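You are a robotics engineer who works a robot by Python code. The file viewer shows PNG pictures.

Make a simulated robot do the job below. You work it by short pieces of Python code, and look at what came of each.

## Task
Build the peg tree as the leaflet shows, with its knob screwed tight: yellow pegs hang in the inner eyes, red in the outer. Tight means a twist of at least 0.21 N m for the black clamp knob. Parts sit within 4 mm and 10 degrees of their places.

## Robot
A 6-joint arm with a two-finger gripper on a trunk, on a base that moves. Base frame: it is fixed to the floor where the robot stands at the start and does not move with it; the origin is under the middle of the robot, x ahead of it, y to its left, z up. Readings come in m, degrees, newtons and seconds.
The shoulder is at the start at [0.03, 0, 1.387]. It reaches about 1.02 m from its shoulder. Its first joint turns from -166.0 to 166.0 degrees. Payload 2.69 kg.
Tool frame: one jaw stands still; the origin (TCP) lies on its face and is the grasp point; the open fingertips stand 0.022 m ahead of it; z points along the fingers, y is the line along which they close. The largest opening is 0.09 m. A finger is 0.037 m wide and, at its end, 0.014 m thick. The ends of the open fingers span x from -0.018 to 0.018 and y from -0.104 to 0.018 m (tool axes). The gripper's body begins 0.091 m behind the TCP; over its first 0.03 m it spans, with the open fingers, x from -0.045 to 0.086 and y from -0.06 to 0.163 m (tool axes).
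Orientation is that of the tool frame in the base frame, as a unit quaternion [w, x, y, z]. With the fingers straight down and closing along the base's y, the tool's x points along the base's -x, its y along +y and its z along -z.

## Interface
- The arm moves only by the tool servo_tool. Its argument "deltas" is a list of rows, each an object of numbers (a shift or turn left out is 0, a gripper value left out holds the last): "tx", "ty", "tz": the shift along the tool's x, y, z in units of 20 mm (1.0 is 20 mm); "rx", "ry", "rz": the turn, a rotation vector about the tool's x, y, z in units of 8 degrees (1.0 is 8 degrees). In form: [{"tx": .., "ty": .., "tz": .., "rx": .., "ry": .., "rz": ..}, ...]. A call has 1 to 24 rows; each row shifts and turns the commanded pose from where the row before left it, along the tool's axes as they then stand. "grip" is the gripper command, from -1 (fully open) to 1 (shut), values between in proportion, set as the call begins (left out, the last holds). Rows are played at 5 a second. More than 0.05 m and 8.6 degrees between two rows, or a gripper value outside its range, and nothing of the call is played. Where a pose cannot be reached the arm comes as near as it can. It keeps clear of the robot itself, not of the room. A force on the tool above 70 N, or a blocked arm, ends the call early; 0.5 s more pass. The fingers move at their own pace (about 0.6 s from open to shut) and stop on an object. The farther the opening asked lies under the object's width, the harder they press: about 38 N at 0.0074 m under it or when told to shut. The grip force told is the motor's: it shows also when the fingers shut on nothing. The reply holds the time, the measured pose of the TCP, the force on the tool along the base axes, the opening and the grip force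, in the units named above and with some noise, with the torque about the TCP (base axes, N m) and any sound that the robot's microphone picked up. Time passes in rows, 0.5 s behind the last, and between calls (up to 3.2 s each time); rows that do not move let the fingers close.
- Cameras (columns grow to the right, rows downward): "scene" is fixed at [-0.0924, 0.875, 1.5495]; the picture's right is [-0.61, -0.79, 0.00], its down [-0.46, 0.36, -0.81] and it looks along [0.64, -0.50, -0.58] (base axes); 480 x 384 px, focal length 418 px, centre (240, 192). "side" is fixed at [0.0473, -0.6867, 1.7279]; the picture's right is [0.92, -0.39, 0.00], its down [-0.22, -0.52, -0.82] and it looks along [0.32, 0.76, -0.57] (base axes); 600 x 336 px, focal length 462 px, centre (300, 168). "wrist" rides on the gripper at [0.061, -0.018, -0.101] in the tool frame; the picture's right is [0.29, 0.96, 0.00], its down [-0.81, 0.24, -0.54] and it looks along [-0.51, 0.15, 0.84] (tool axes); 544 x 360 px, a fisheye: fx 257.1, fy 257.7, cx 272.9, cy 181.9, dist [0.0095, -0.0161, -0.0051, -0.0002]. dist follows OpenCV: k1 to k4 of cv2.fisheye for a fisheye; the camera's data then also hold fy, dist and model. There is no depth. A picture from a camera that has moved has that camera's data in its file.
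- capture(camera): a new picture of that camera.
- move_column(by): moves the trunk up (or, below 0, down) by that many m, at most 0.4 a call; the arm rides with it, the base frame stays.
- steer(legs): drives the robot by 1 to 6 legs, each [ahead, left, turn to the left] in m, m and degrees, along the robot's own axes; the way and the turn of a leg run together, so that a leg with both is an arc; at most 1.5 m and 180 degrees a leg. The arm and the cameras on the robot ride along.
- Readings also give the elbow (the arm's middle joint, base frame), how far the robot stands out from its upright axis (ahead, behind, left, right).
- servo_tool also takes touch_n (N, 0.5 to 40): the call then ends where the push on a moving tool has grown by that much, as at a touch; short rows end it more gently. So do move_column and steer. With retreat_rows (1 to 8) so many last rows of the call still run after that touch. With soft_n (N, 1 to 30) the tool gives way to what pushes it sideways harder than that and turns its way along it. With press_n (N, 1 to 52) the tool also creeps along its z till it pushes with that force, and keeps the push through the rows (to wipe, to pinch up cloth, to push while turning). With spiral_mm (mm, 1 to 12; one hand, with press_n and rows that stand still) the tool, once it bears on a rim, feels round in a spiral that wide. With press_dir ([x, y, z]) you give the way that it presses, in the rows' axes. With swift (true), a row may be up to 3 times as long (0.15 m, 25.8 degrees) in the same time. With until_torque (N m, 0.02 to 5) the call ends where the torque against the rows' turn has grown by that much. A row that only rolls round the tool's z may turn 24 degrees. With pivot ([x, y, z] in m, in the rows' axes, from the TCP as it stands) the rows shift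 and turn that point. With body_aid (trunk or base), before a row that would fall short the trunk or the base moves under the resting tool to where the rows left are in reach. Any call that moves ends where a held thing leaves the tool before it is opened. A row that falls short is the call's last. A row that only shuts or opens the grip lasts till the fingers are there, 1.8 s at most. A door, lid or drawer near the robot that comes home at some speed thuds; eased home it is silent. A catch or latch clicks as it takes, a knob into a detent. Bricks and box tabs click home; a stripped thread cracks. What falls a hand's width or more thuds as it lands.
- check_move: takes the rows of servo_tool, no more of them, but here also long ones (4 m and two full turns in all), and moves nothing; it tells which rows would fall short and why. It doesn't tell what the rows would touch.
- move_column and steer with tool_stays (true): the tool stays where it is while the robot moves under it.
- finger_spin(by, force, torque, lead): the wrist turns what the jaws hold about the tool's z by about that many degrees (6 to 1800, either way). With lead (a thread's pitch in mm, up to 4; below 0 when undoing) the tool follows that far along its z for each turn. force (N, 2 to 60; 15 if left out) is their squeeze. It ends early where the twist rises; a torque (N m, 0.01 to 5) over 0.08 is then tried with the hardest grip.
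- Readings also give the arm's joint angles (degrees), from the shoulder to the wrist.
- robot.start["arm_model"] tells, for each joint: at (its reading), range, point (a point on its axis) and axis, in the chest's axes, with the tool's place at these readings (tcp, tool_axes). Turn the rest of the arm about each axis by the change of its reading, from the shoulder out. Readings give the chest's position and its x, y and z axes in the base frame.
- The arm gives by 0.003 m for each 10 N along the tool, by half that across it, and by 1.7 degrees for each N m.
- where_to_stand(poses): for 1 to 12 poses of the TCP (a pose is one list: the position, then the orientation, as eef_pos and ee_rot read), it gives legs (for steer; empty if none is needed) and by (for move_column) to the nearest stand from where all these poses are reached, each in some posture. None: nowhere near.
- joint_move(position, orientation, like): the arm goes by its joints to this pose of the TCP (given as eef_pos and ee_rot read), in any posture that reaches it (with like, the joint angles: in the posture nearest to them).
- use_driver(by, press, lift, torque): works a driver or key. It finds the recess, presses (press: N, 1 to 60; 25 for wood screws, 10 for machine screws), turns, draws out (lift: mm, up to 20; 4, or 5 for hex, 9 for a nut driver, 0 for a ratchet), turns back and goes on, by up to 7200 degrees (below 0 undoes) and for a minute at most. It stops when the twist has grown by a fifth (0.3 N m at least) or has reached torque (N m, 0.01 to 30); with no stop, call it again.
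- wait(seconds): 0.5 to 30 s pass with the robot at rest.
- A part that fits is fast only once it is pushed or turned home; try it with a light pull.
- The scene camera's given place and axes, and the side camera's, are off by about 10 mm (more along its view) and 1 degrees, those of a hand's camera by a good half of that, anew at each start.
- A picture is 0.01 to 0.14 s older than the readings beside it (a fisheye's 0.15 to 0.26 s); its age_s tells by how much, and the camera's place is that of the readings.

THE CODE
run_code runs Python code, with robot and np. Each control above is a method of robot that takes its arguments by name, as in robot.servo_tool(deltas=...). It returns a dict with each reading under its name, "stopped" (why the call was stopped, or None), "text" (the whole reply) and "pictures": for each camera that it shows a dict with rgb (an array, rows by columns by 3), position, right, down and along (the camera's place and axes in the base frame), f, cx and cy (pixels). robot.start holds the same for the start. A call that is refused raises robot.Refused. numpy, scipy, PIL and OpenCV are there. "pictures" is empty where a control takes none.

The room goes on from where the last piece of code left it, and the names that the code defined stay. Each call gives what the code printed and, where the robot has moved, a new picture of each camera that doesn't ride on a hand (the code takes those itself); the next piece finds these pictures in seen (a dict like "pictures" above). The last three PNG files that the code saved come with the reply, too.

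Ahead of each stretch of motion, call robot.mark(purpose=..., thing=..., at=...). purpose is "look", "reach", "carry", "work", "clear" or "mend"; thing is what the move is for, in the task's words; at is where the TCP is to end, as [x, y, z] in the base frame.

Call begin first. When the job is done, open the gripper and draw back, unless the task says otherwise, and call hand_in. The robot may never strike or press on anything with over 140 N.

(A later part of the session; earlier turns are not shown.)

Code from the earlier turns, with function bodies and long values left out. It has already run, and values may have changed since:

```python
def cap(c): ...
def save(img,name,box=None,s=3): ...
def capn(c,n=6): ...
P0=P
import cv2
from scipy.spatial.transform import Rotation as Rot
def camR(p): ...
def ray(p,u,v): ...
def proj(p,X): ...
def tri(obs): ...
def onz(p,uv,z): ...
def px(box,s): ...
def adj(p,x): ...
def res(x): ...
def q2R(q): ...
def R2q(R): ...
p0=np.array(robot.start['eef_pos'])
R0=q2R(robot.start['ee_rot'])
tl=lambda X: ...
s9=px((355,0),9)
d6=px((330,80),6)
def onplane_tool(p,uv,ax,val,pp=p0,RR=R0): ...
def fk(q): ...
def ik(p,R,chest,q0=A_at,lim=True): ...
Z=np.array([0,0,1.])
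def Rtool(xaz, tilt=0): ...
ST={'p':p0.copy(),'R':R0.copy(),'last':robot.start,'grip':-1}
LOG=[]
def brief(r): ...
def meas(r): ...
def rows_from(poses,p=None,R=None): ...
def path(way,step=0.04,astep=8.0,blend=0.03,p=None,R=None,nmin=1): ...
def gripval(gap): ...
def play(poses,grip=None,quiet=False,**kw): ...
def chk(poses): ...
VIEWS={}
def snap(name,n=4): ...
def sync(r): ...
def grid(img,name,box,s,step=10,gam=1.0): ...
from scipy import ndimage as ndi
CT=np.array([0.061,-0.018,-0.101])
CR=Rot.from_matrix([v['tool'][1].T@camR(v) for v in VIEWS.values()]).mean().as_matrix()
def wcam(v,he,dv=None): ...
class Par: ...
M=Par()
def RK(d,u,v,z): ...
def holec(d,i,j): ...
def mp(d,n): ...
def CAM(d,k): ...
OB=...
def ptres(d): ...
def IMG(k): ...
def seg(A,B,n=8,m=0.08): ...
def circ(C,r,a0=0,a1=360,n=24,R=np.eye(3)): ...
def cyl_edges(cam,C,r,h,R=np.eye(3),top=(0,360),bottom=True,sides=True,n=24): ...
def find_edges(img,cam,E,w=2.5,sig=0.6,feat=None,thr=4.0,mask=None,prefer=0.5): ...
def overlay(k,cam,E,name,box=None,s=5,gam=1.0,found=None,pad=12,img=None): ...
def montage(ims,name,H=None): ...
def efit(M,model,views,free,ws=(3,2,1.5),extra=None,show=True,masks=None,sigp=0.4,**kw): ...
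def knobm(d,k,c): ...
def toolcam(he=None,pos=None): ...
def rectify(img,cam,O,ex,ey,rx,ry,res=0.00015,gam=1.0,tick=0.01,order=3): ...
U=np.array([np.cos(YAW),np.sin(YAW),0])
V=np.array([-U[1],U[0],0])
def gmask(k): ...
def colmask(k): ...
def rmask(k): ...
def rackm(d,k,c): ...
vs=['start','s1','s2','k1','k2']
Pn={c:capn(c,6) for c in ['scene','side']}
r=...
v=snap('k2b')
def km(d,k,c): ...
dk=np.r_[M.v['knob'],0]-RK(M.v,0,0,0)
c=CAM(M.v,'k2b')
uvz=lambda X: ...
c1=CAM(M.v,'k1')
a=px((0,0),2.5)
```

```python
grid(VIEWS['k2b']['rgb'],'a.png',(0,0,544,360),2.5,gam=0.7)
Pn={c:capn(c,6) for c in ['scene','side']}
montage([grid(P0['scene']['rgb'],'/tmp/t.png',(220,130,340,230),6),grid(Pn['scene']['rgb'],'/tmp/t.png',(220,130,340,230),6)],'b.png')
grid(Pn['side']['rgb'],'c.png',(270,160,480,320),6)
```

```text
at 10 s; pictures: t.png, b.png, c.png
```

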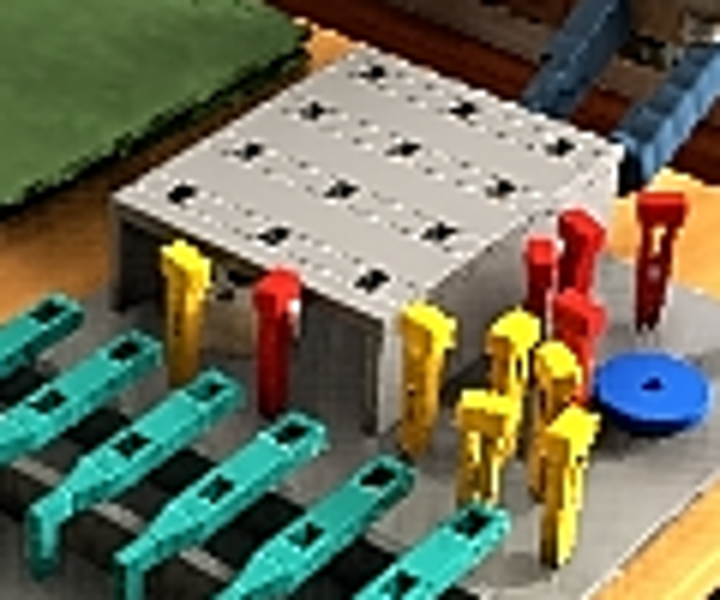

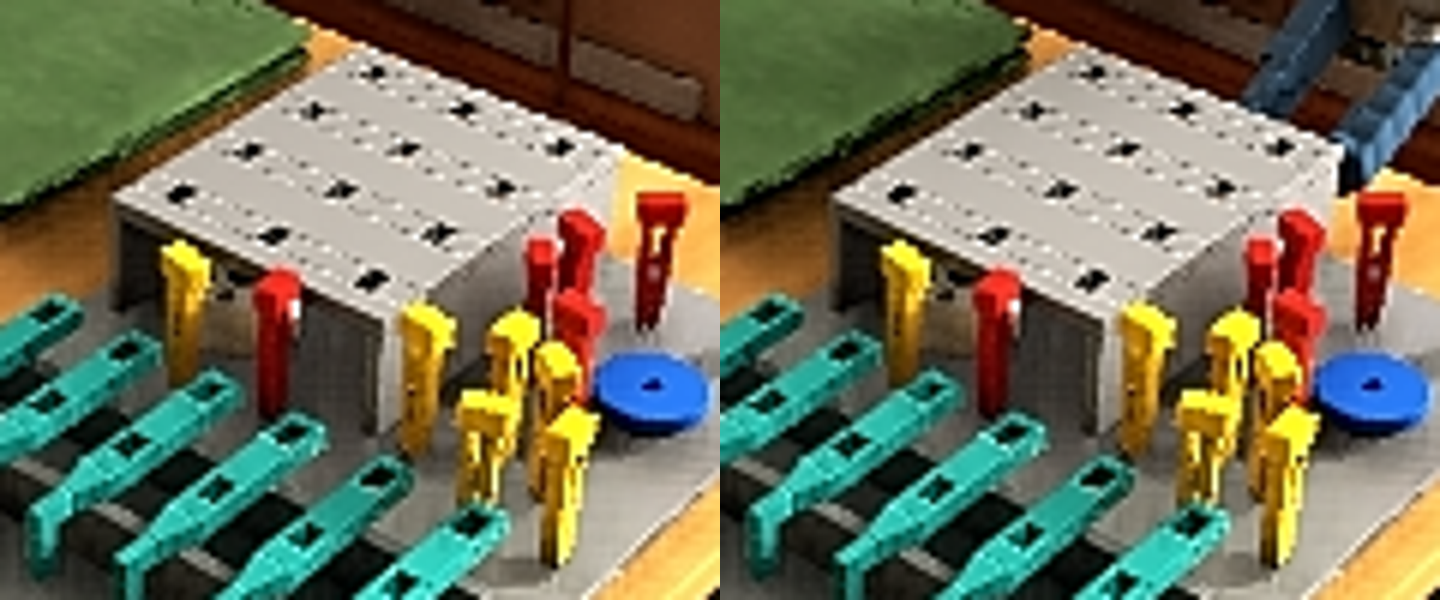

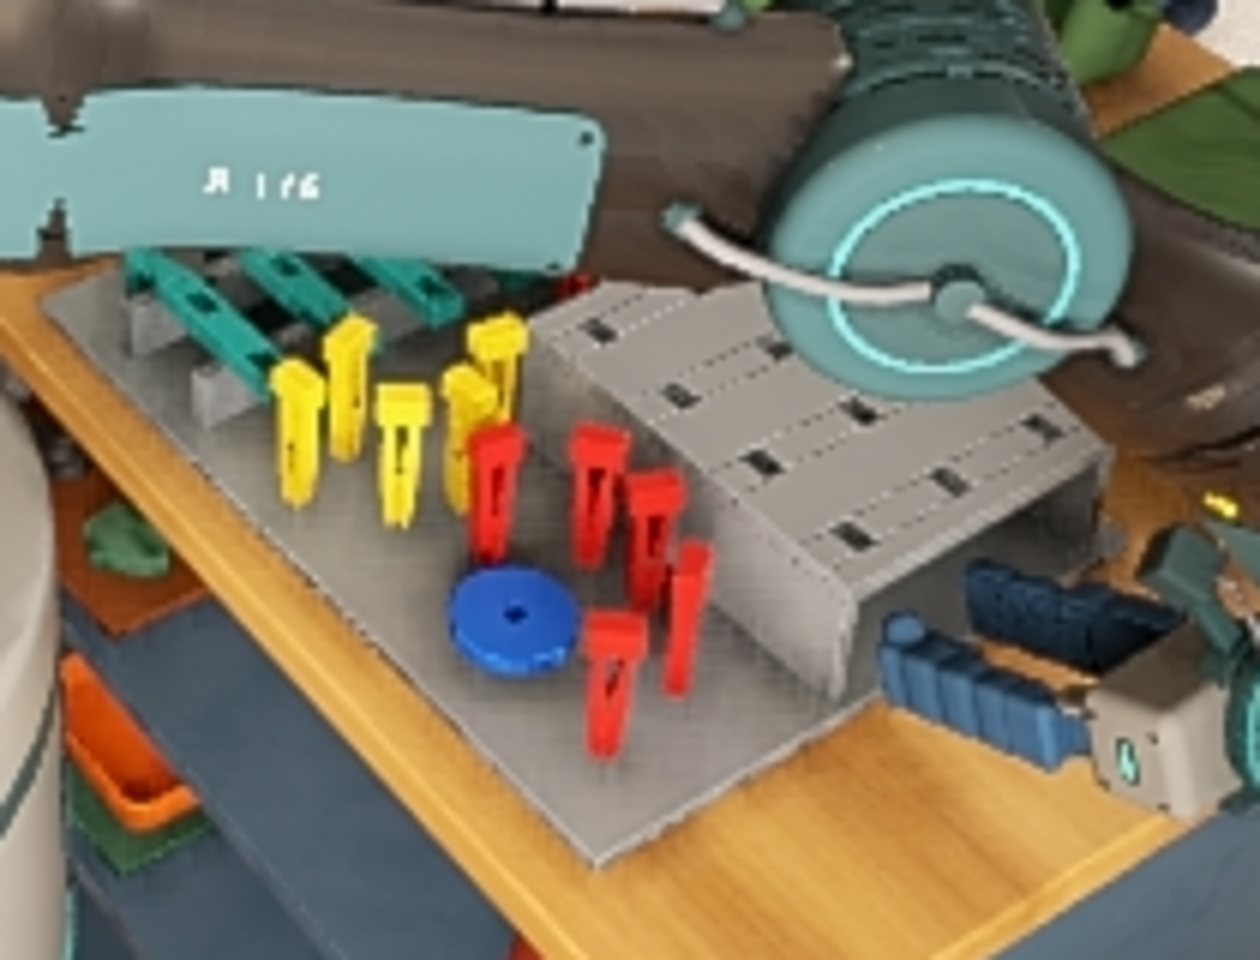

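View /workdir/runs/start0/a.png

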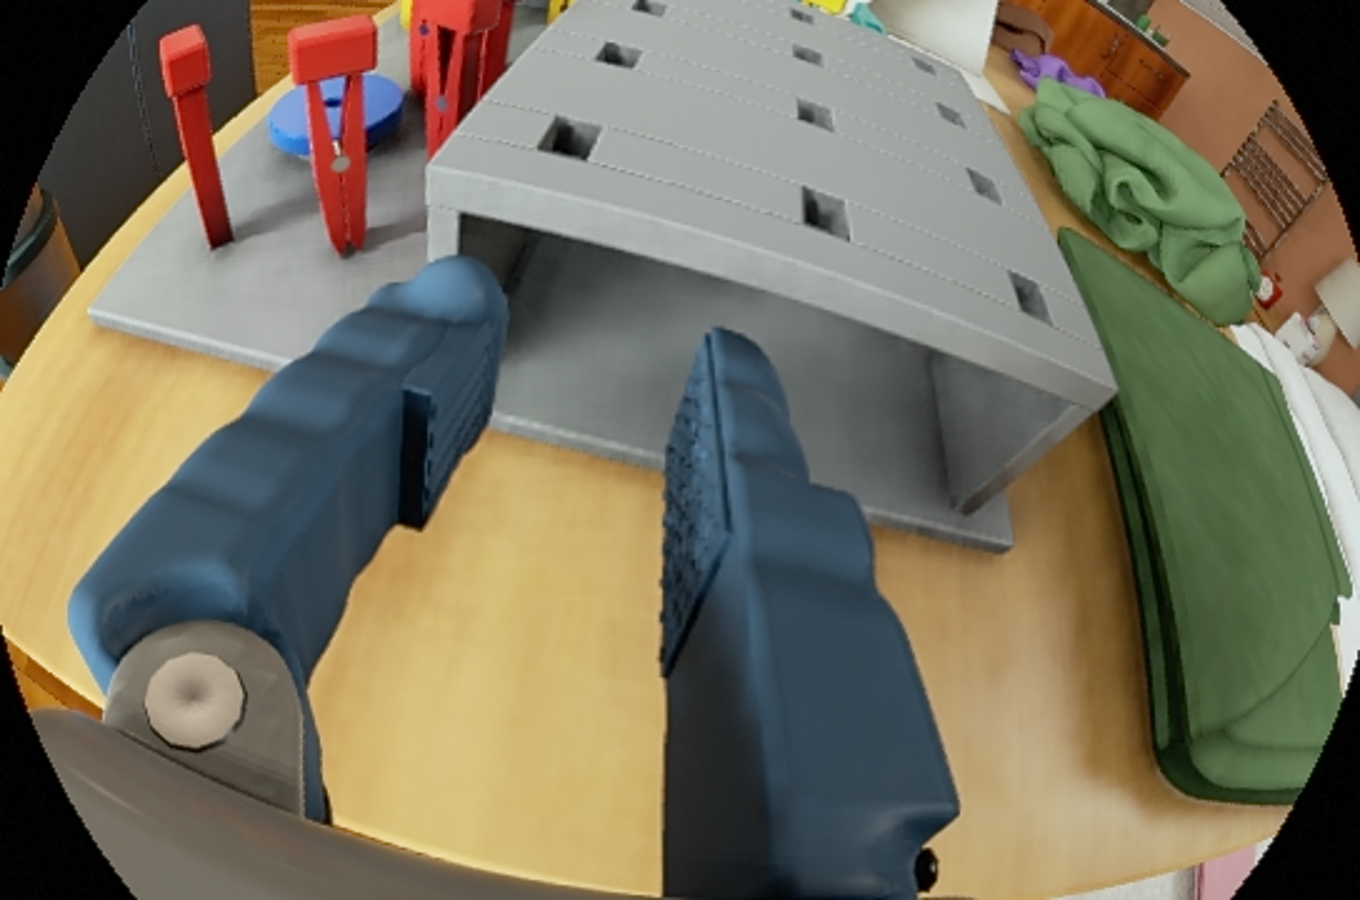

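```python
YAW=M.v['rk'][2];U=np.array([np.cos(YAW),np.sin(YAW),0]);V=np.array([-U[1],U[0],0]);YD=np.degrees(YAW)
def W_(u,v,z): return RK(M.v,u,v,M.v['zm']+z)
Rk=Rtool(YD+90,79);pl=W_(0.095,-0.06,0.032)
robot.mark(purpose='look',thing='black clamp knob',at=[float(x) for x in pl])
ps=path([(pl,Rk)],step=0.02,astep=4);chk(ps)
r=play(ps,grip=gripval(0.05))
v=snap('k3');grid(v['rgb'],'a.png',(0,0,544,360),2.5,gam=0.7)
print(v['position'],(v['position']-v['tool'][0])@v['tool'][1],(v['position']-v['cmd'][0])@v['cmd'][1])
```

```text
would fall short: row 4, 5 (row 4: the arm is stretched; short by 0.007 m and 2.0 degrees; the last pose is in reach with the trunk moved by -0.05 m; with body_aid the robot looks for a place from which the rows are in reach)
t=11.7 pos [ 0.7291 -0.0665  0.8385] F [0.1, 0.0, 0.9] T [0.0, 0.05, 0.0] gap 0.0499 gf 0.1 stop None q [24.8, 109.0, 0.0, 16.6, 55.4, 108.4, 43.8]
   > out of reach, approached as far as the arm can: row 4 (row 4: the arm is stretched; short by 0.008 m and 2.0 degrees)
   > joints allow a turn about the tool's z of: [130.0, -110.0]
   err mm [-11.4405   6.2526   4.0366] deg [-3.4884 -0.6228  0.3152]
[ 0.7266 -0.1504  0.9237] [ 0.0619 -0.0192 -0.1005] [ 0.0736 -0.0287 -0.0892]
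at 12 s; pictures: scene, side, a.png
```

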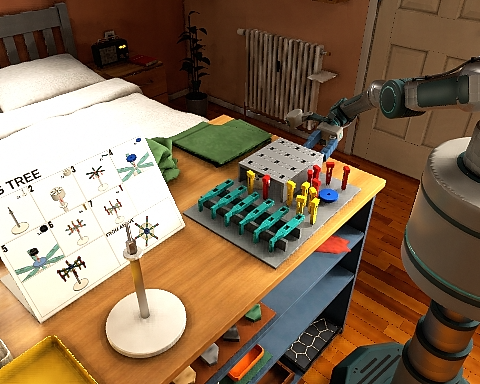

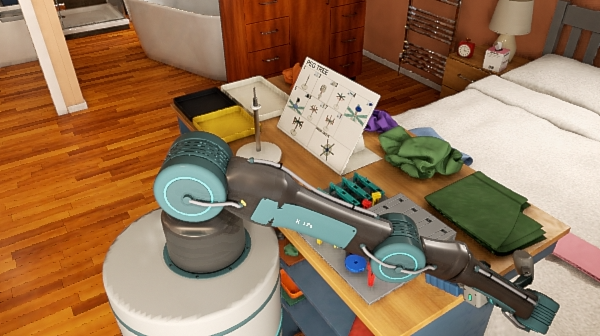

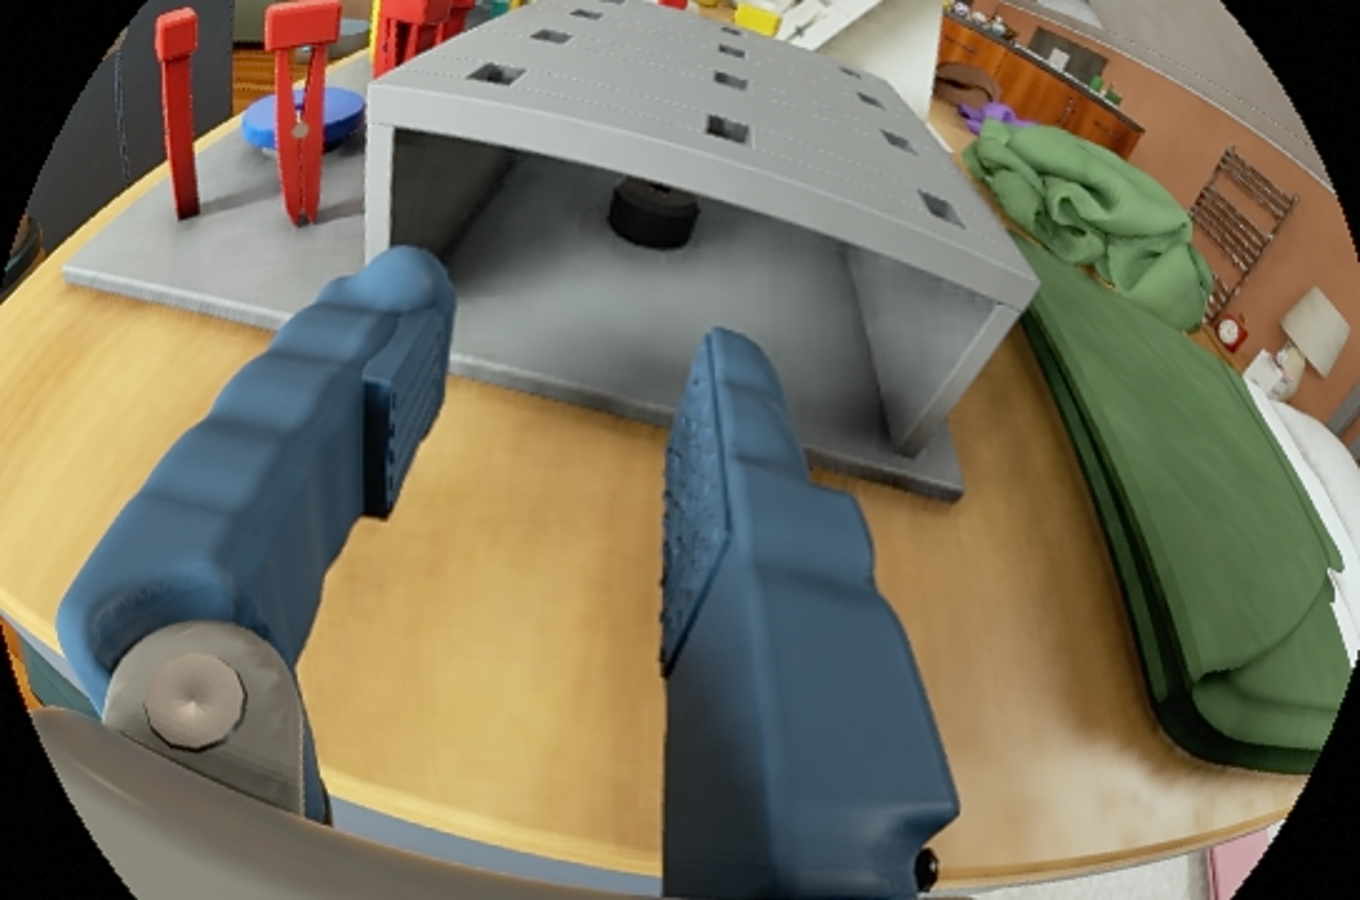

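```python
print(r['stopped'],r['elbow'])
M.add('dv_k3',np.zeros(6),[.0005]*3+[.001]*3)
a=px((0,0),2.5)
OB['k3']={'nr':a(369,84),'fr':a(1040,283),'ni':a(393,126),'fi':a(999,303),'mfr':a(964,491),'mnr':a(63,268),'fbi':a(897,452),(0,0):a(496,73),(1,0):a(730,129),(2,0):a(941,207),(0,1):a(552,36),(1,1):a(731,80),(2,1):a(898,140),(1,2):a(732,51),(2,2):a(870,100)}
M.fit(ptres,['dv_k3'],show=False)
vs=['start','s1','s2','k1','k2','k3']
M.v['mt']=np.array(0.005);M.add('mt',0.005,0.001)
F=efit(M,rackm,vs,['he','rk','zt','zm','L','pitch','hole','th','mat','mt']+['dv_'+k for k in vs],ws=(2,1.5),masks=rmask,extra=lambda d:ptres(d)*0.7,sigp=0.5)
print('cam in tool',CT+CR@M.v['he'][:3])
c=CAM(M.v,'k3');X=onz(c,a(655,190),M.v['zm']+0.02);print(uvz(X));M.v['knob']=X[:2]
def km(d,k,c): return cyl_edges(c,np.r_[d['knob'],d['zm']],d['kd'][0],0.017,top=None,n=30)
F=efit(M,km,['k3'],['knob'],ws=(3,2,2),thr=3)
print('knob',uvz(np.r_[M.v['knob'],M.v['zm']]))
overlay('k3',c,knobm(M.v,'k3',c),'a.png',s=10,gam=0.5,pad=25)
Pn={c:capn(c,6) for c in ['scene','side']}
def toolpose(k,d=None):
    d=M.v if d is None else d
    v=VIEWS[k];q=wcam(v,np.zeros(6),d.get('dv_'+k));R=camR(q)@CR.T;return q['position']-R@CT,R
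pt,Rt=toolpose('k3');print(uvz(pt),uvz(VIEWS['k3']['tool'][0]))
def boxe(p,R,lo,hi,n=10):
    E=[]
    for ax in range(3):
        o=[i for i in range(3) if i!=ax]
        for s0 in (lo,hi):
            for s1 in (lo,hi):
                A=np.zeros(3);A[o[0]]=s0[o[0]];A[o[1]]=s1[o[1]];B=A.copy();A[ax]=lo[ax];B[ax]=hi[ax];E.append(seg(p+R@A,p+R@B,n,0))
    return np.vstack(E)
E=np.vstack([boxe(pt,Rt,(-.045,-.06,-.121),(.086,.163,-.091),20),boxe(pt,Rt,(-.018,0,-.091),(.018,.018,.022))])
overlay('S',CAM(M.v,'S'),E,'b.png',s=10,img=Pn['scene']['rgb'],gam=0.8)
overlay('D',CAM(M.v,'D'),E,'c.png',s=8,img=Pn['side']['rgb'],gam=0.8)
```

```text
None [0.4736, -0.1565, 1.0877]
rms 0.7890707491482047
   he [ 0.0045  0.0042 -0.0005 -0.0021  0.0004  0.0043] +- [0.0004 0.0004 0.0007 0.0008 0.0009 0.0012]
   rk [ 0.636 -0.032  0.194] +- [0.0004 0.0003 0.0013]
   zt 0.87307 +- 0.00041
   zm 0.80224 +- 0.00045
   L [0.1707 0.2109] +- [0.0003 0.0004]
   pitch [0.0603 0.0553] +- [0.0001 0.0001]
   hole [0.0112 0.0169] +- [0.0001 0.0002]
   th [0.0101 0.0076] +- [0.0001 0.0001]
   mat [-0.1399 -0.0071  0.189   0.4292] +- [0.0003 0.0002 0.0006 0.0012]
   mt 0.00627 +- 0.00034
   dv_start [ 0.0001  0.0001  0.0003  0.0004 -0.0003 -0.0003] +- [0.0004 0.0004 0.0004 0.0008 0.0008 0.0008]
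   dv_s1 [ 0.0004  0.0002 -0.0005 -0.0005 -0.0005  0.0002] +- [0.0004 0.0004 0.0004 0.0008 0.0008 0.0008]
   dv_s2 [-0.0005 -0.0002 -0.0002  0.0004  0.0003  0.0005] +- [0.0004 0.0004 0.0004 0.0008 0.0008 0.0008]
   dv_k1 [-0.0007 -0.0004  0.0013  0.0019 -0.0001 -0.0002] +- [0.0003 0.0003 0.0003 0.0008 0.0008 0.0007]
   dv_k2 [-0.0002  0.0009 -0.0001  0.0001 -0.0001  0.0007] +- [0.0003 0.0003 0.0003 0.0007 0.0007 0.0007]
   dv_k3 [ 0.0008 -0.0005 -0.0011 -0.0016  0.0008 -0.    ] +- [0.0003 0.0003 0.0003 0.0007 0.0007 0.0008]
  used {'start': (86, 232), 's1': (164, 232), 's2': (155, 232), 'k1': (161, 232), 'k2': (161, 232), 'k3': (172, 232)}
cam in tool [ 0.0592 -0.0127 -0.1037]
[0.072  0.0872 0.02  ]
rms 1.759519888667909
   knob [0.6927 0.0629] +- [0.0002 0.0003]
  used {'k3': (20, 23)}
knob [0.074  0.0821 0.    ]
a.png box (215, 49, 303, 130) s 10
[ 0.084  -0.0521  0.0356] [ 0.0847 -0.0519  0.0363]
b.png box (271, 83, 356, 168) s 10
c.png box (428, 213, 541, 326) s 8
at 12 s; pictures: a.png, b.png, c.png
```

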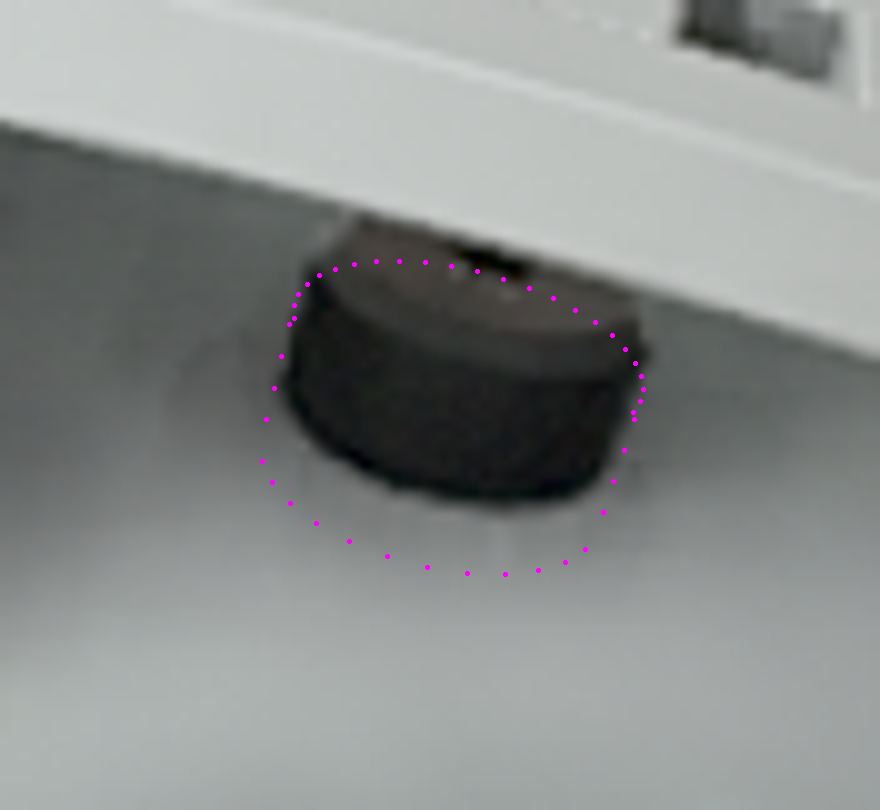

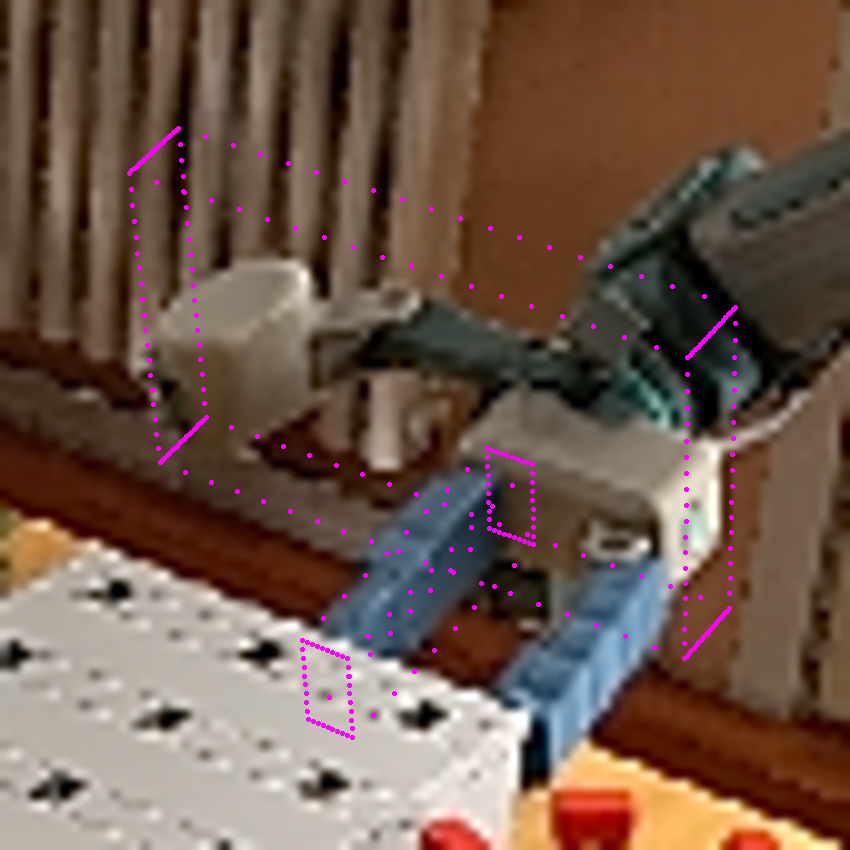

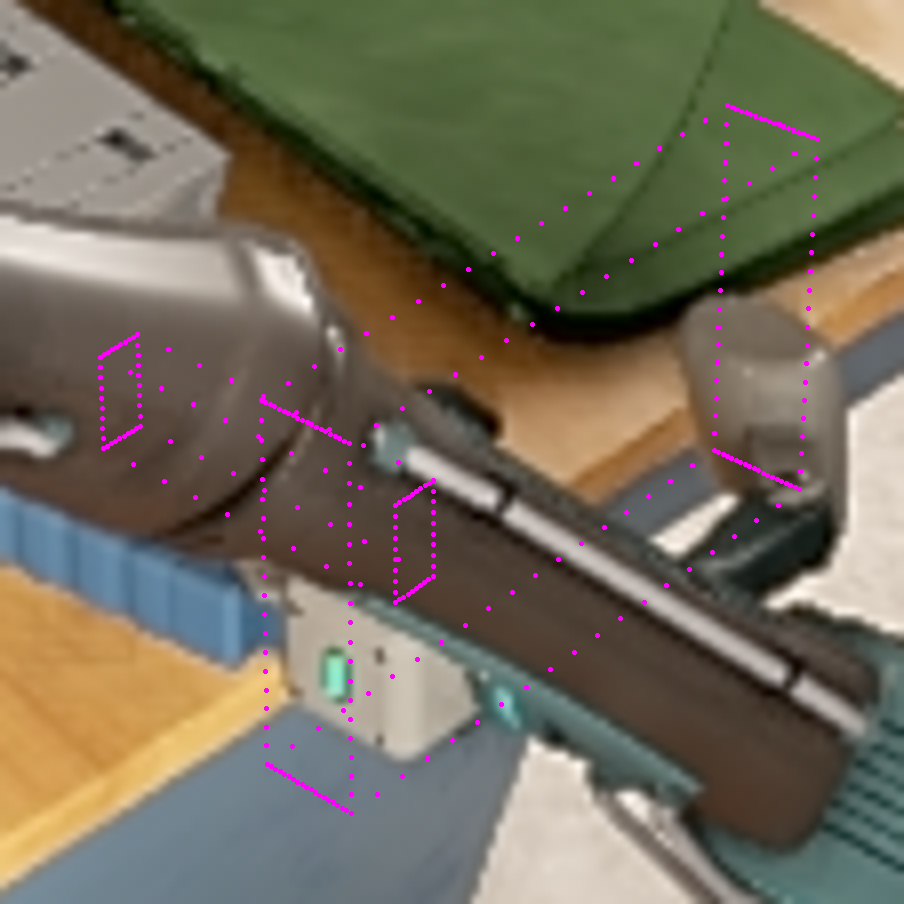

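```python
c=CAM(M.v,'k3');X=onz(c,(215+480/10-.5,49+503/10-.5),M.v['zm']);print(uvz(X))
d_=(X-c['position'])*[1,1,0];M.v['knob']=(X+0.0166*d_/np.linalg.norm(d_))[:2]
F=efit(M,km,['k3'],['knob'],ws=(2,1.5),thr=8)
print('knob',uvz(np.r_[M.v['knob'],M.v['zm']]))
C=np.r_[M.v['knob'],M.v['zm']]
overlay('k3',c,np.vstack([cyl_edges(c,C,.0166,.015),circ(C+.018*Z,.004)]),'a.png',s=10,gam=0.5,pad=25)
# small dark block: seen in scene (now) and in the start pictures
cS=CAM(M.v,'S');cD=CAM(M.v,'D')
def tray(cam,uv,p,R): return (cam['position']-p)@R,ray(cam,*uv)@R
def tri_tool(rs):
    A=np.zeros((3,3));b=np.zeros(3)
    for o_,d in rs:
        Mx=np.eye(3)-np.outer(d,d);A+=Mx;b+=Mx@o_
    X=np.linalg.solve(A,b);return X,[np.linalg.norm(np.cross(X-o_,d)) for o_,d in rs]
b10=px((271,83),10)
print(tri_tool([tray(cS,b10(520,595),pt,Rt),tray(cS,s9(432,350),p0,R0),tray(cD,d6(520,490),p0,R0)]))
for n,uv in [('blk bottom',(520,620)),('body low corner',(665,580)),('body top corner',(655,500)),('white low',(200,480)),('white top',(175,310))]:
    o_,d=tray(cS,b10(*uv),pt,Rt)
    print(n,[o_+d*(z-o_[2])/d[2] for z in (-0.091,-0.11)])
grid(Pn['scene']['rgb'],'b.png',(271,95,366,168),12,gam=0.55)
```

```text
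[0.079  0.0799 0.    ]
rms 0.5614542319067419
   knob [0.6903 0.0746] +- [0.0002 0.0002]
  used {'k3': (20, 23)}
knob [0.0739 0.0941 0.    ]
a.png box (217, 45, 304, 124) s 10
(array([-0.0489,  0.0095, -0.0972]), [np.float64(0.0011695928174234348), np.float64(0.009795878097119844), np.float64(0.009988674719619325)])
blk bottom [array([-0.056 ,  0.0066, -0.091 ]), array([-0.0761,  0.0191, -0.11  ])]
body low corner [array([-0.0124, -0.0521, -0.091 ]), array([-0.0317, -0.0408, -0.11  ])]
body top corner [array([ 0.0214, -0.048 , -0.091 ]), array([ 0.0028, -0.0367, -0.11  ])]
white low [array([-0.0462,  0.1449, -0.091 ]), array([-0.0662,  0.1601, -0.11  ])]
white top [array([ 0.0312,  0.1487, -0.091 ]), array([ 0.0127,  0.164 , -0.11  ])]
at 12 s; pictures: a.png, b.png
```

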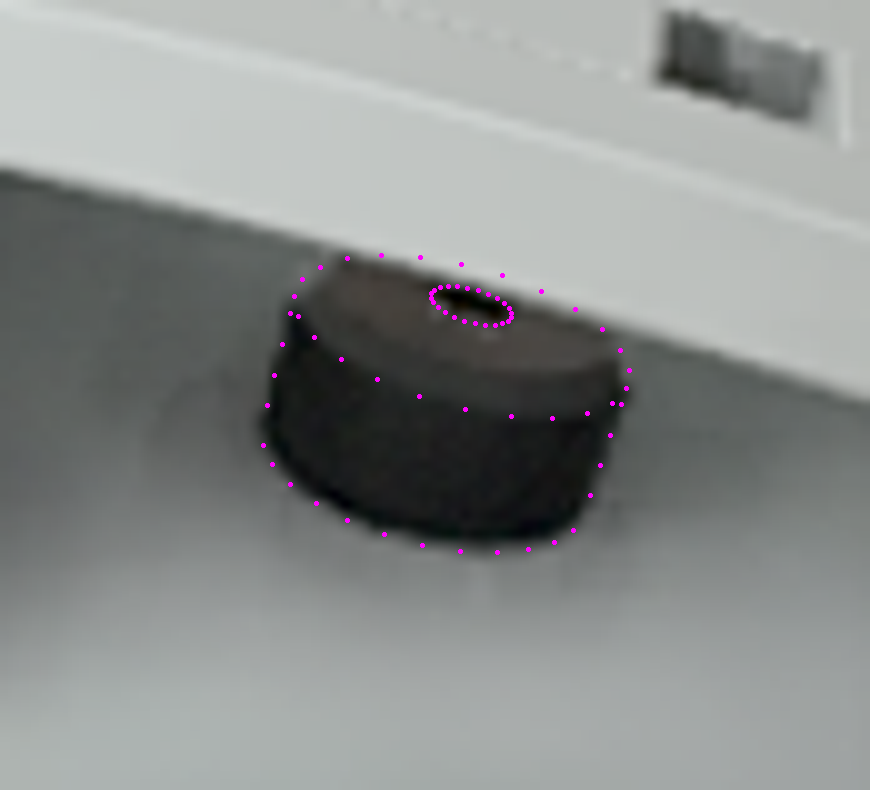

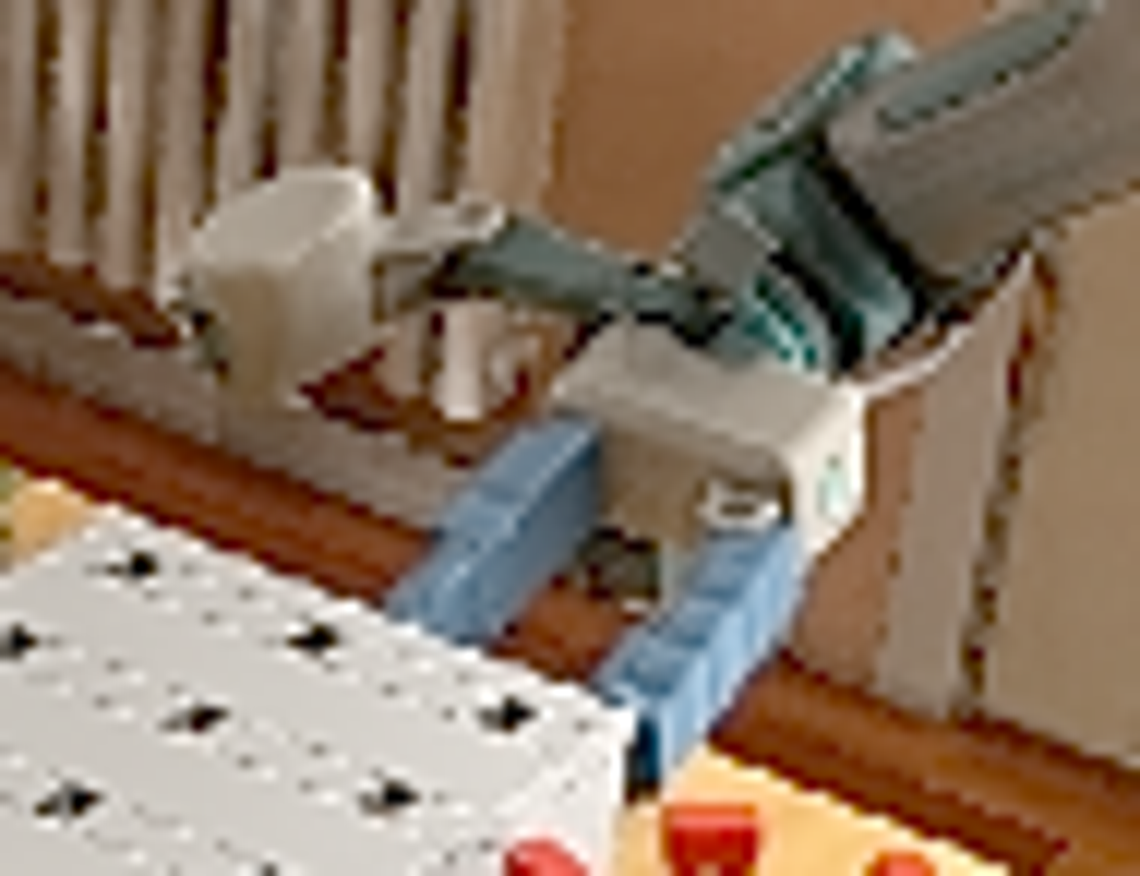

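```python
YAW=M.v['rk'][2];U=np.array([np.cos(YAW),np.sin(YAW),0]);V=np.array([-U[1],U[0],0]);YD=np.degrees(YAW)
def chk(poses,show=True):
    st=max(1,int(np.ceil(len(poses)/23)));sub=poses[st-1::st]
    if sub[-1] is not poses[-1]: sub=sub+[poses[-1]]
    t=robot.check_move(deltas=rows_from(sub))['text'];ok=t.startswith('every row is in reach')
    if show or not ok: print(t)
    return ok
def anchor(k): ST['p'],ST['R']=toolpose(k)
anchor('k3')
Rk=Rtool(YD+90-1.5,81)@Rot.from_euler('z',-1.2,degrees=True).as_matrix();print(Rk)
kc=np.r_[M.v['knob'],M.v['zm']]
fw=Rk[:,2]*[1,1,0];fw/=np.linalg.norm(fw);sd=np.cross(fw,Z)
low=kc+0.006*fw+sd*(0.0166+0.004-0.005)+0.0052*Z
pk=low-0.022*Rk[:,2]+0.0185*Rk[:,0];print(uvz(pk))
for n,t in [('fix low',(-.0185,.004,.022)),('mov low',(-.0185,-.055,.024)),('fix top',(.0185,.02,-.075)),('blk',(-.045,-.015,-.091)),('body',(.025,-.06,-.091)),('white',(-.045,.163,-.091))]: print(n,uvz(pk+Rk@t)*1000)
ent=pk-0.085*fw+0.004*Z;print(uvz(ent))
ch=np.array(ST['last']['chest position']);q0=ST['last']['joint angles']
for p_ in (ent,pk): print(ik(p_,Rk,ch,q0))
chk(path([(ent,Rk),(pk,Rk)],step=0.01,astep=2))
```

```text
[[-0.0468  0.9852 -0.1649]
 [ 0.1507  0.1702  0.9738]
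 [ 0.9875  0.0207 -0.1564]]
[0.0887 0.0809 0.0269]
fix low [93.6068 99.6045  5.2827]
mov low [ 34.6866 102.9301   3.7495]
fix top [106.4681   9.2704  57.3243]
blk [ 72.1405 -15.6887  -3.6012]
body [25.9831 -3.6757 64.591 ]
white [250.0558 -19.7642   0.0807]
[ 0.0865 -0.0041  0.0309]
(array([ 21.8559, 105.9443,   0.    ,  29.4721,  60.5011, 104.5775,  37.1671]), np.float64(3.6688920063224706e-13))
(array([15.2481, 98.2707,  0.    , 49.2887, 64.1516, 95.2779, 28.2171]), np.float64(4.734595745757923e-13))
every row is in reach
at 12 s; pictures: scene, side
```

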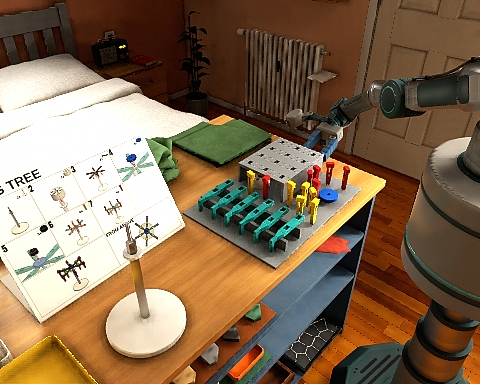

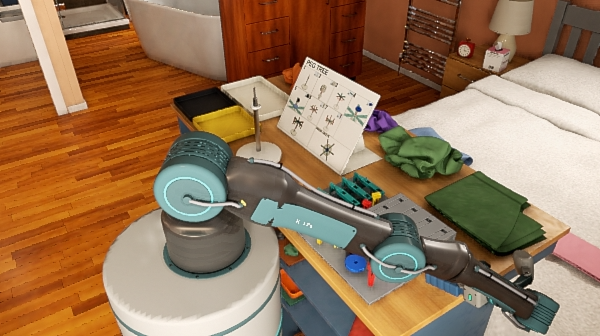

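```python
robot.mark(purpose='reach',thing='black clamp knob',at=[float(x) for x in pk])
ent=pk-0.088*fw+0.007*Z
ps=path([(ent,Rk)],step=0.01,astep=2)
if chk(ps,False):
    r=play(ps,grip=gripval(0.044),touch_n=6)
def localize(k,show=True,ws=(4,2,1.5)):
    M.add('dv_'+k,np.zeros(6),[.0008]*3+[.0015]*3)
    F=efit(M,rackm,[k],['dv_'+k],ws=ws,masks=rmask,sigp=0.5,show=show)
    pt,Rt=toolpose(k);v=VIEWS[k]
    print('true-cmd mm',(pt-v['cmd'][0])*1000,'deg',np.degrees(Rot.from_matrix(Rt@v['cmd'][1].T).as_rotvec()),'true-read',(pt-v['tool'][0])*1000)
v=snap('k4');localize('k4');print(uvz(toolpose('k4')[0]))
c=CAM(M.v,'k4');overlay('k4',c,np.vstack([rackm(M.v,'k4',c),cyl_edges(c,kc,.0166,.015)]),'a.png',box=(0,0,544,360),s=2.5,gam=0.7)
```

```text
t=14.6 pos [ 0.7223 -0.0205  0.8373] F [0.4, -0.5, 0.1] T [0.01, 0.05, 0.01] gap 0.044 gf 0.0 stop None q [22.2, 103.0, 0.0, 34.3, 59.8, 103.5, 35.1]
   > joints allow a turn about the tool's z of: [130.0, -200.0]
   err mm [0.1447 1.7581 1.1475] deg [-0.0925  0.1097  0.0679]
rms 0.7642038032616916
   dv_k4 [ 0.0002  0.0014 -0.0019  0.0015  0.0022 -0.0016] +- [0.0002 0.0001 0.0001 0.0005 0.0006 0.0008]
  used {'k4': (179, 232)}
true-cmd mm [-0.9353  1.9481 -0.2018] deg [-0.0747  0.1722 -0.0709] true-read [-1.08    0.19   -1.3494]
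[ 0.0859 -0.005   0.0337]
a.png box (0, 0, 544, 360) s 2.5
at 15 s; pictures: scene, side, a.png
```

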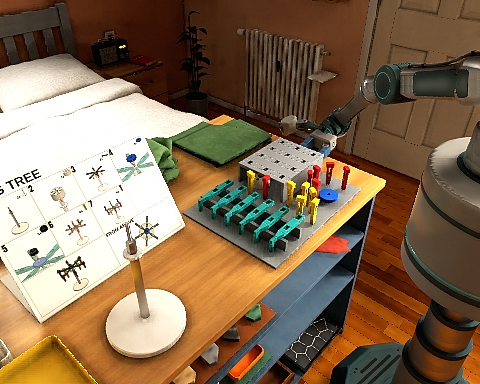

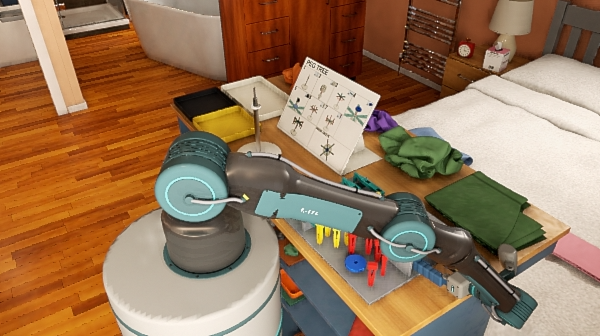

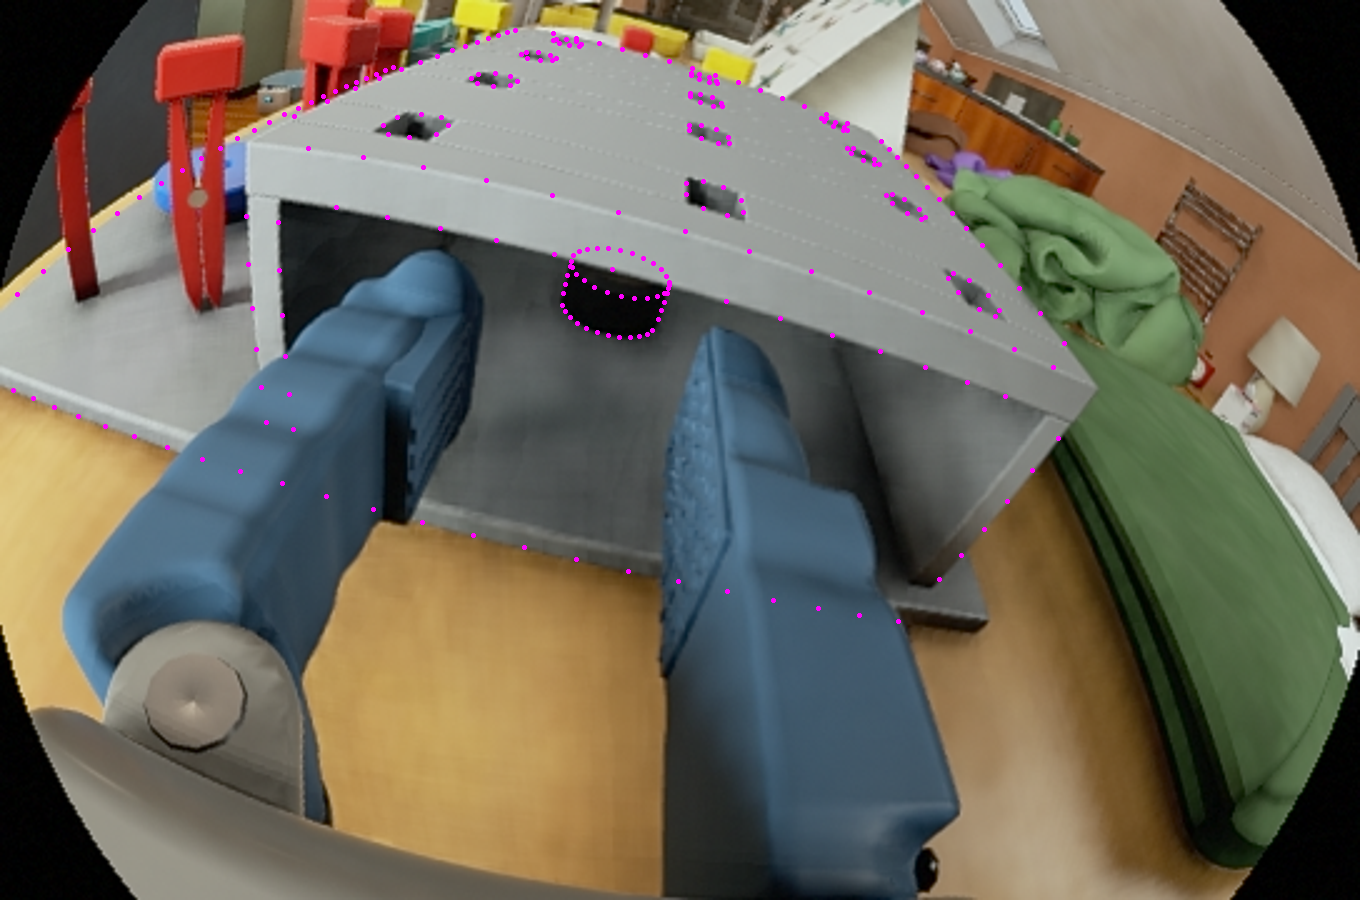

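```python
anchor('k4')
pk2=pk+0.004*sd
ps=path([(pk2-0.03*fw+0.0005*Z,Rk),(pk2,Rk)],step=0.008,astep=2,blend=0.01)
if chk(ps,False):
    r=play(ps,grip=gripval(0.048),touch_n=5)
v=snap('k5');localize('k5');print(uvz(toolpose('k5')[0]),uvz(pk2))
c=CAM(M.v,'k5');overlay('k5',c,np.vstack([rackm(M.v,'k5',c),cyl_edges(c,kc,.0166,.015)]),'a.png',box=(0,0,544,360),s=2.5,gam=0.7)
```

```text
t=18.9 pos [0.7112 0.0638 0.8324] F [-0.3, -0.9, -0.1] T [0.02, 0.02, 0.0] gap 0.0479 gf 0.0 stop None q [15.5, 97.5, 0.0, 49.9, 64.2, 95.6, 27.8]
   > joints allow a turn about the tool's z of: [140.0, -200.0]
   err mm [-0.2049 -1.3743  3.2475] deg [ 0.3374 -0.1534 -0.0787]
rms 0.8903496267650559
   dv_k5 [-0.0015  0.0009 -0.0023 -0.0015  0.0025  0.0006] +- [0.0001 0.     0.0001 0.0006 0.0006 0.0006]
  used {'k5': (116, 200)}
true-cmd mm [-2.0222 -1.1529  1.4707] deg [ 0.316  -0.0476  0.0437] true-read [-1.8173  0.2214 -1.7769]
[0.0905 0.08   0.0284] [0.0927 0.0808 0.0269]
a.png box (0, 0, 544, 360) s 2.5
at 19 s; pictures: scene, side, a.png
```

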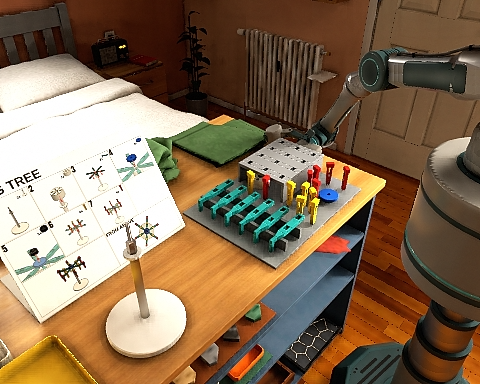

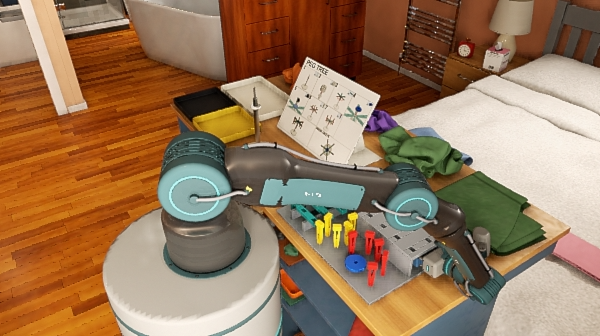

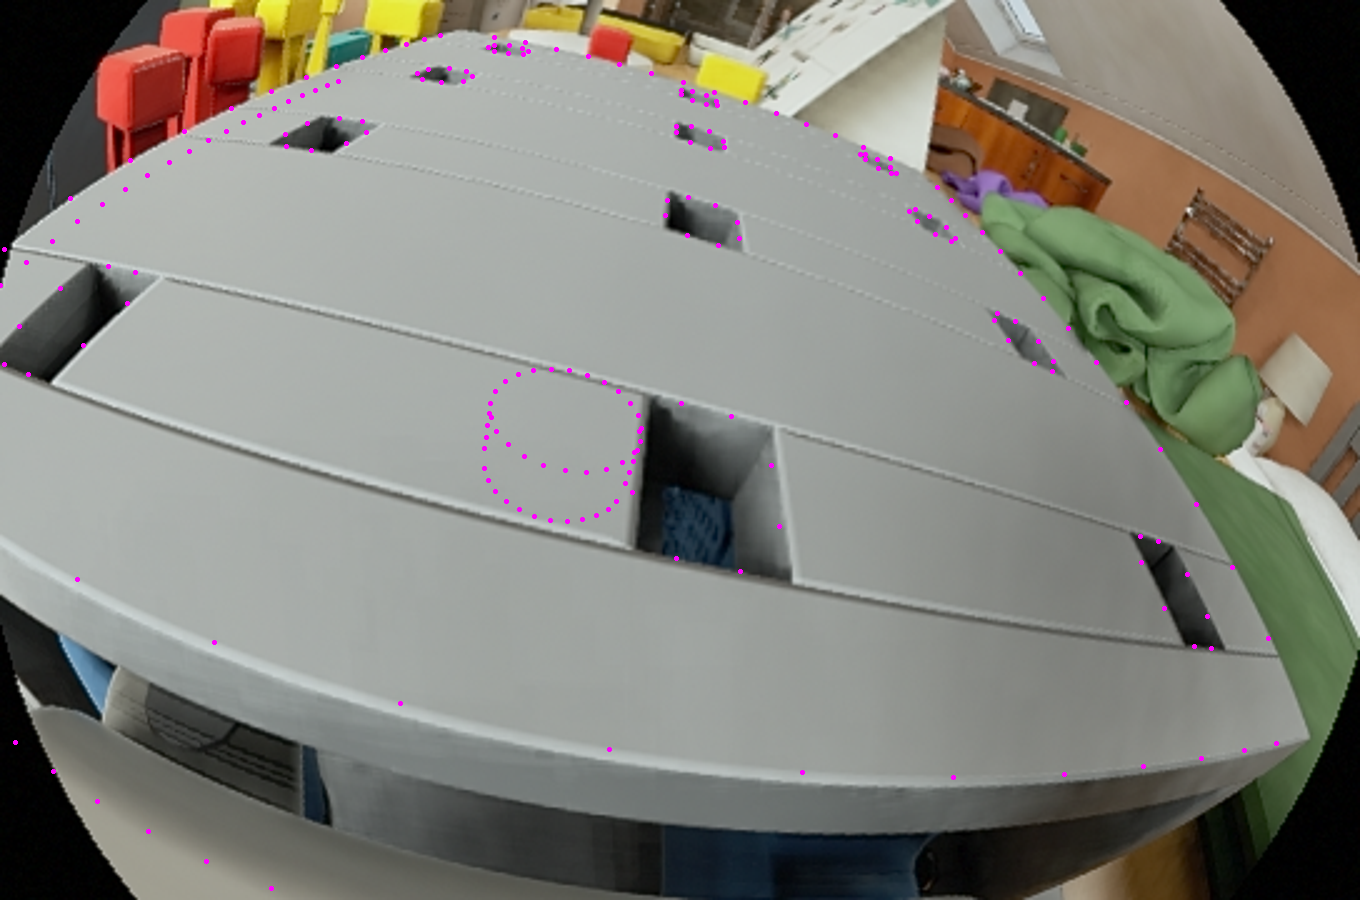

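```python
anchor('k5')
hold=lambda n=3:[(ST['p'].copy(),ST['R'].copy())]*n
r=play(hold(3),grip=gripval(0.025))
```

```text
t=20.1 pos [0.7116 0.0638 0.8323] F [-0.3, 0.1, 0.1] T [0.01, 0.04, 0.0] gap 0.0315 gf 37.1 stop None q [15.5, 97.5, 0.0, 49.7, 64.2, 95.6, 27.8]
   > mean force: [0.22, 0.11, 0.36]
   > joints allow a turn about the tool's z of: [140.0, -200.0]
   err mm [ 2.2173 -0.2214  1.6769] deg [ 0.0781 -0.1543 -0.0557]
at 20 s; pictures: scene, side
```

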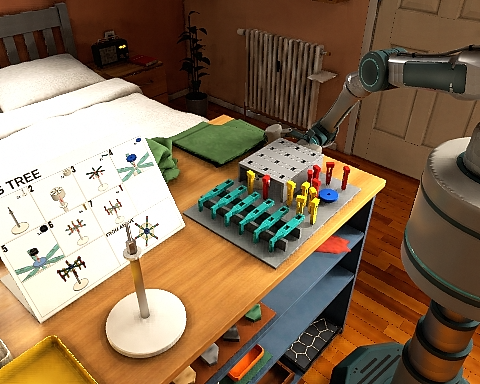

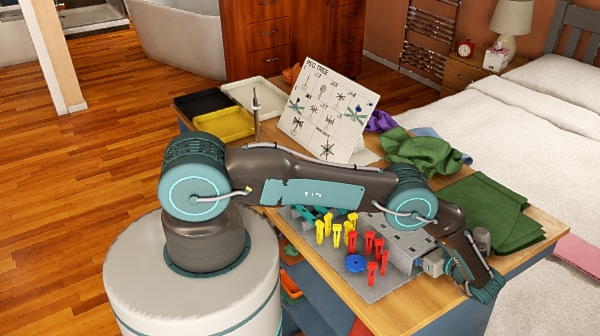

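```python
pt,Rt=ST['p'].copy(),ST['R'].copy()
kin=Rt.T@(kc-pt);kin[1]=0.003-0.0166;print(kin)
Rz=lambda a:Rot.from_euler('z',a,degrees=True).as_matrix()
R2=Rz(-25)@Rt
kput=W_(0.055,-0.047,-0.0063)
p2=kput+0.009*Z-R2@kin
robot.mark(purpose='carry',thing='black clamp knob',at=[float(x) for x in p2-0.009*Z])
ps=path([(pt-0.085*fw+0.007*Z,Rt),(p2,R2)],step=0.015,astep=5,blend=0.015)
if chk(ps+[(p2-0.011*Z,R2)]):
    r=play(ps)
    v=snap('k6');localize('k6');print(uvz(toolpose('k6')[0]))
    pt6,Rt6=toolpose('k6');c=CAM(M.v,'k6')
    overlay('k6',c,np.vstack([rackm(M.v,'k6',c),cyl_edges(c,pt6+Rt6@kin,.0166,.015)]),'a.png',box=(0,0,544,360),s=2.5,gam=0.7)
```

```text
[-0.0256 -0.0136  0.0178]
every row is in reach
t=23.0 pos [ 0.7104 -0.0848  0.834 ] F [-0.8, 0.2, -0.8] T [-0.09, 0.0, -0.03] gap 0.0315 gf 37.2 stop None q [31.5, 93.0, 0.0, 62.3, 71.8, 88.7, 21.9]
   > joints allow a turn about the tool's z of: [150.0, -190.0]
   err mm [ 2.4559 -0.7099  0.7668] deg [ 0.0954 -0.2827  0.1263]
rms 0.8147460629983693
   dv_k6 [-0.0012  0.0024 -0.0028  0.0008  0.0038  0.0019] +- [0.0002 0.0002 0.0002 0.0007 0.0006 0.0009]
  used {'k6': (166, 232)}
true-cmd mm [-0.492   1.7392 -1.7067] deg [ 0.079  -0.0485  0.2442] true-read [-2.9478  2.4491 -2.4735]
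[ 0.0604 -0.0632  0.0293]
a.png box (0, 0, 544, 360) s 2.5
at 23 s; pictures: scene, side, a.png
```

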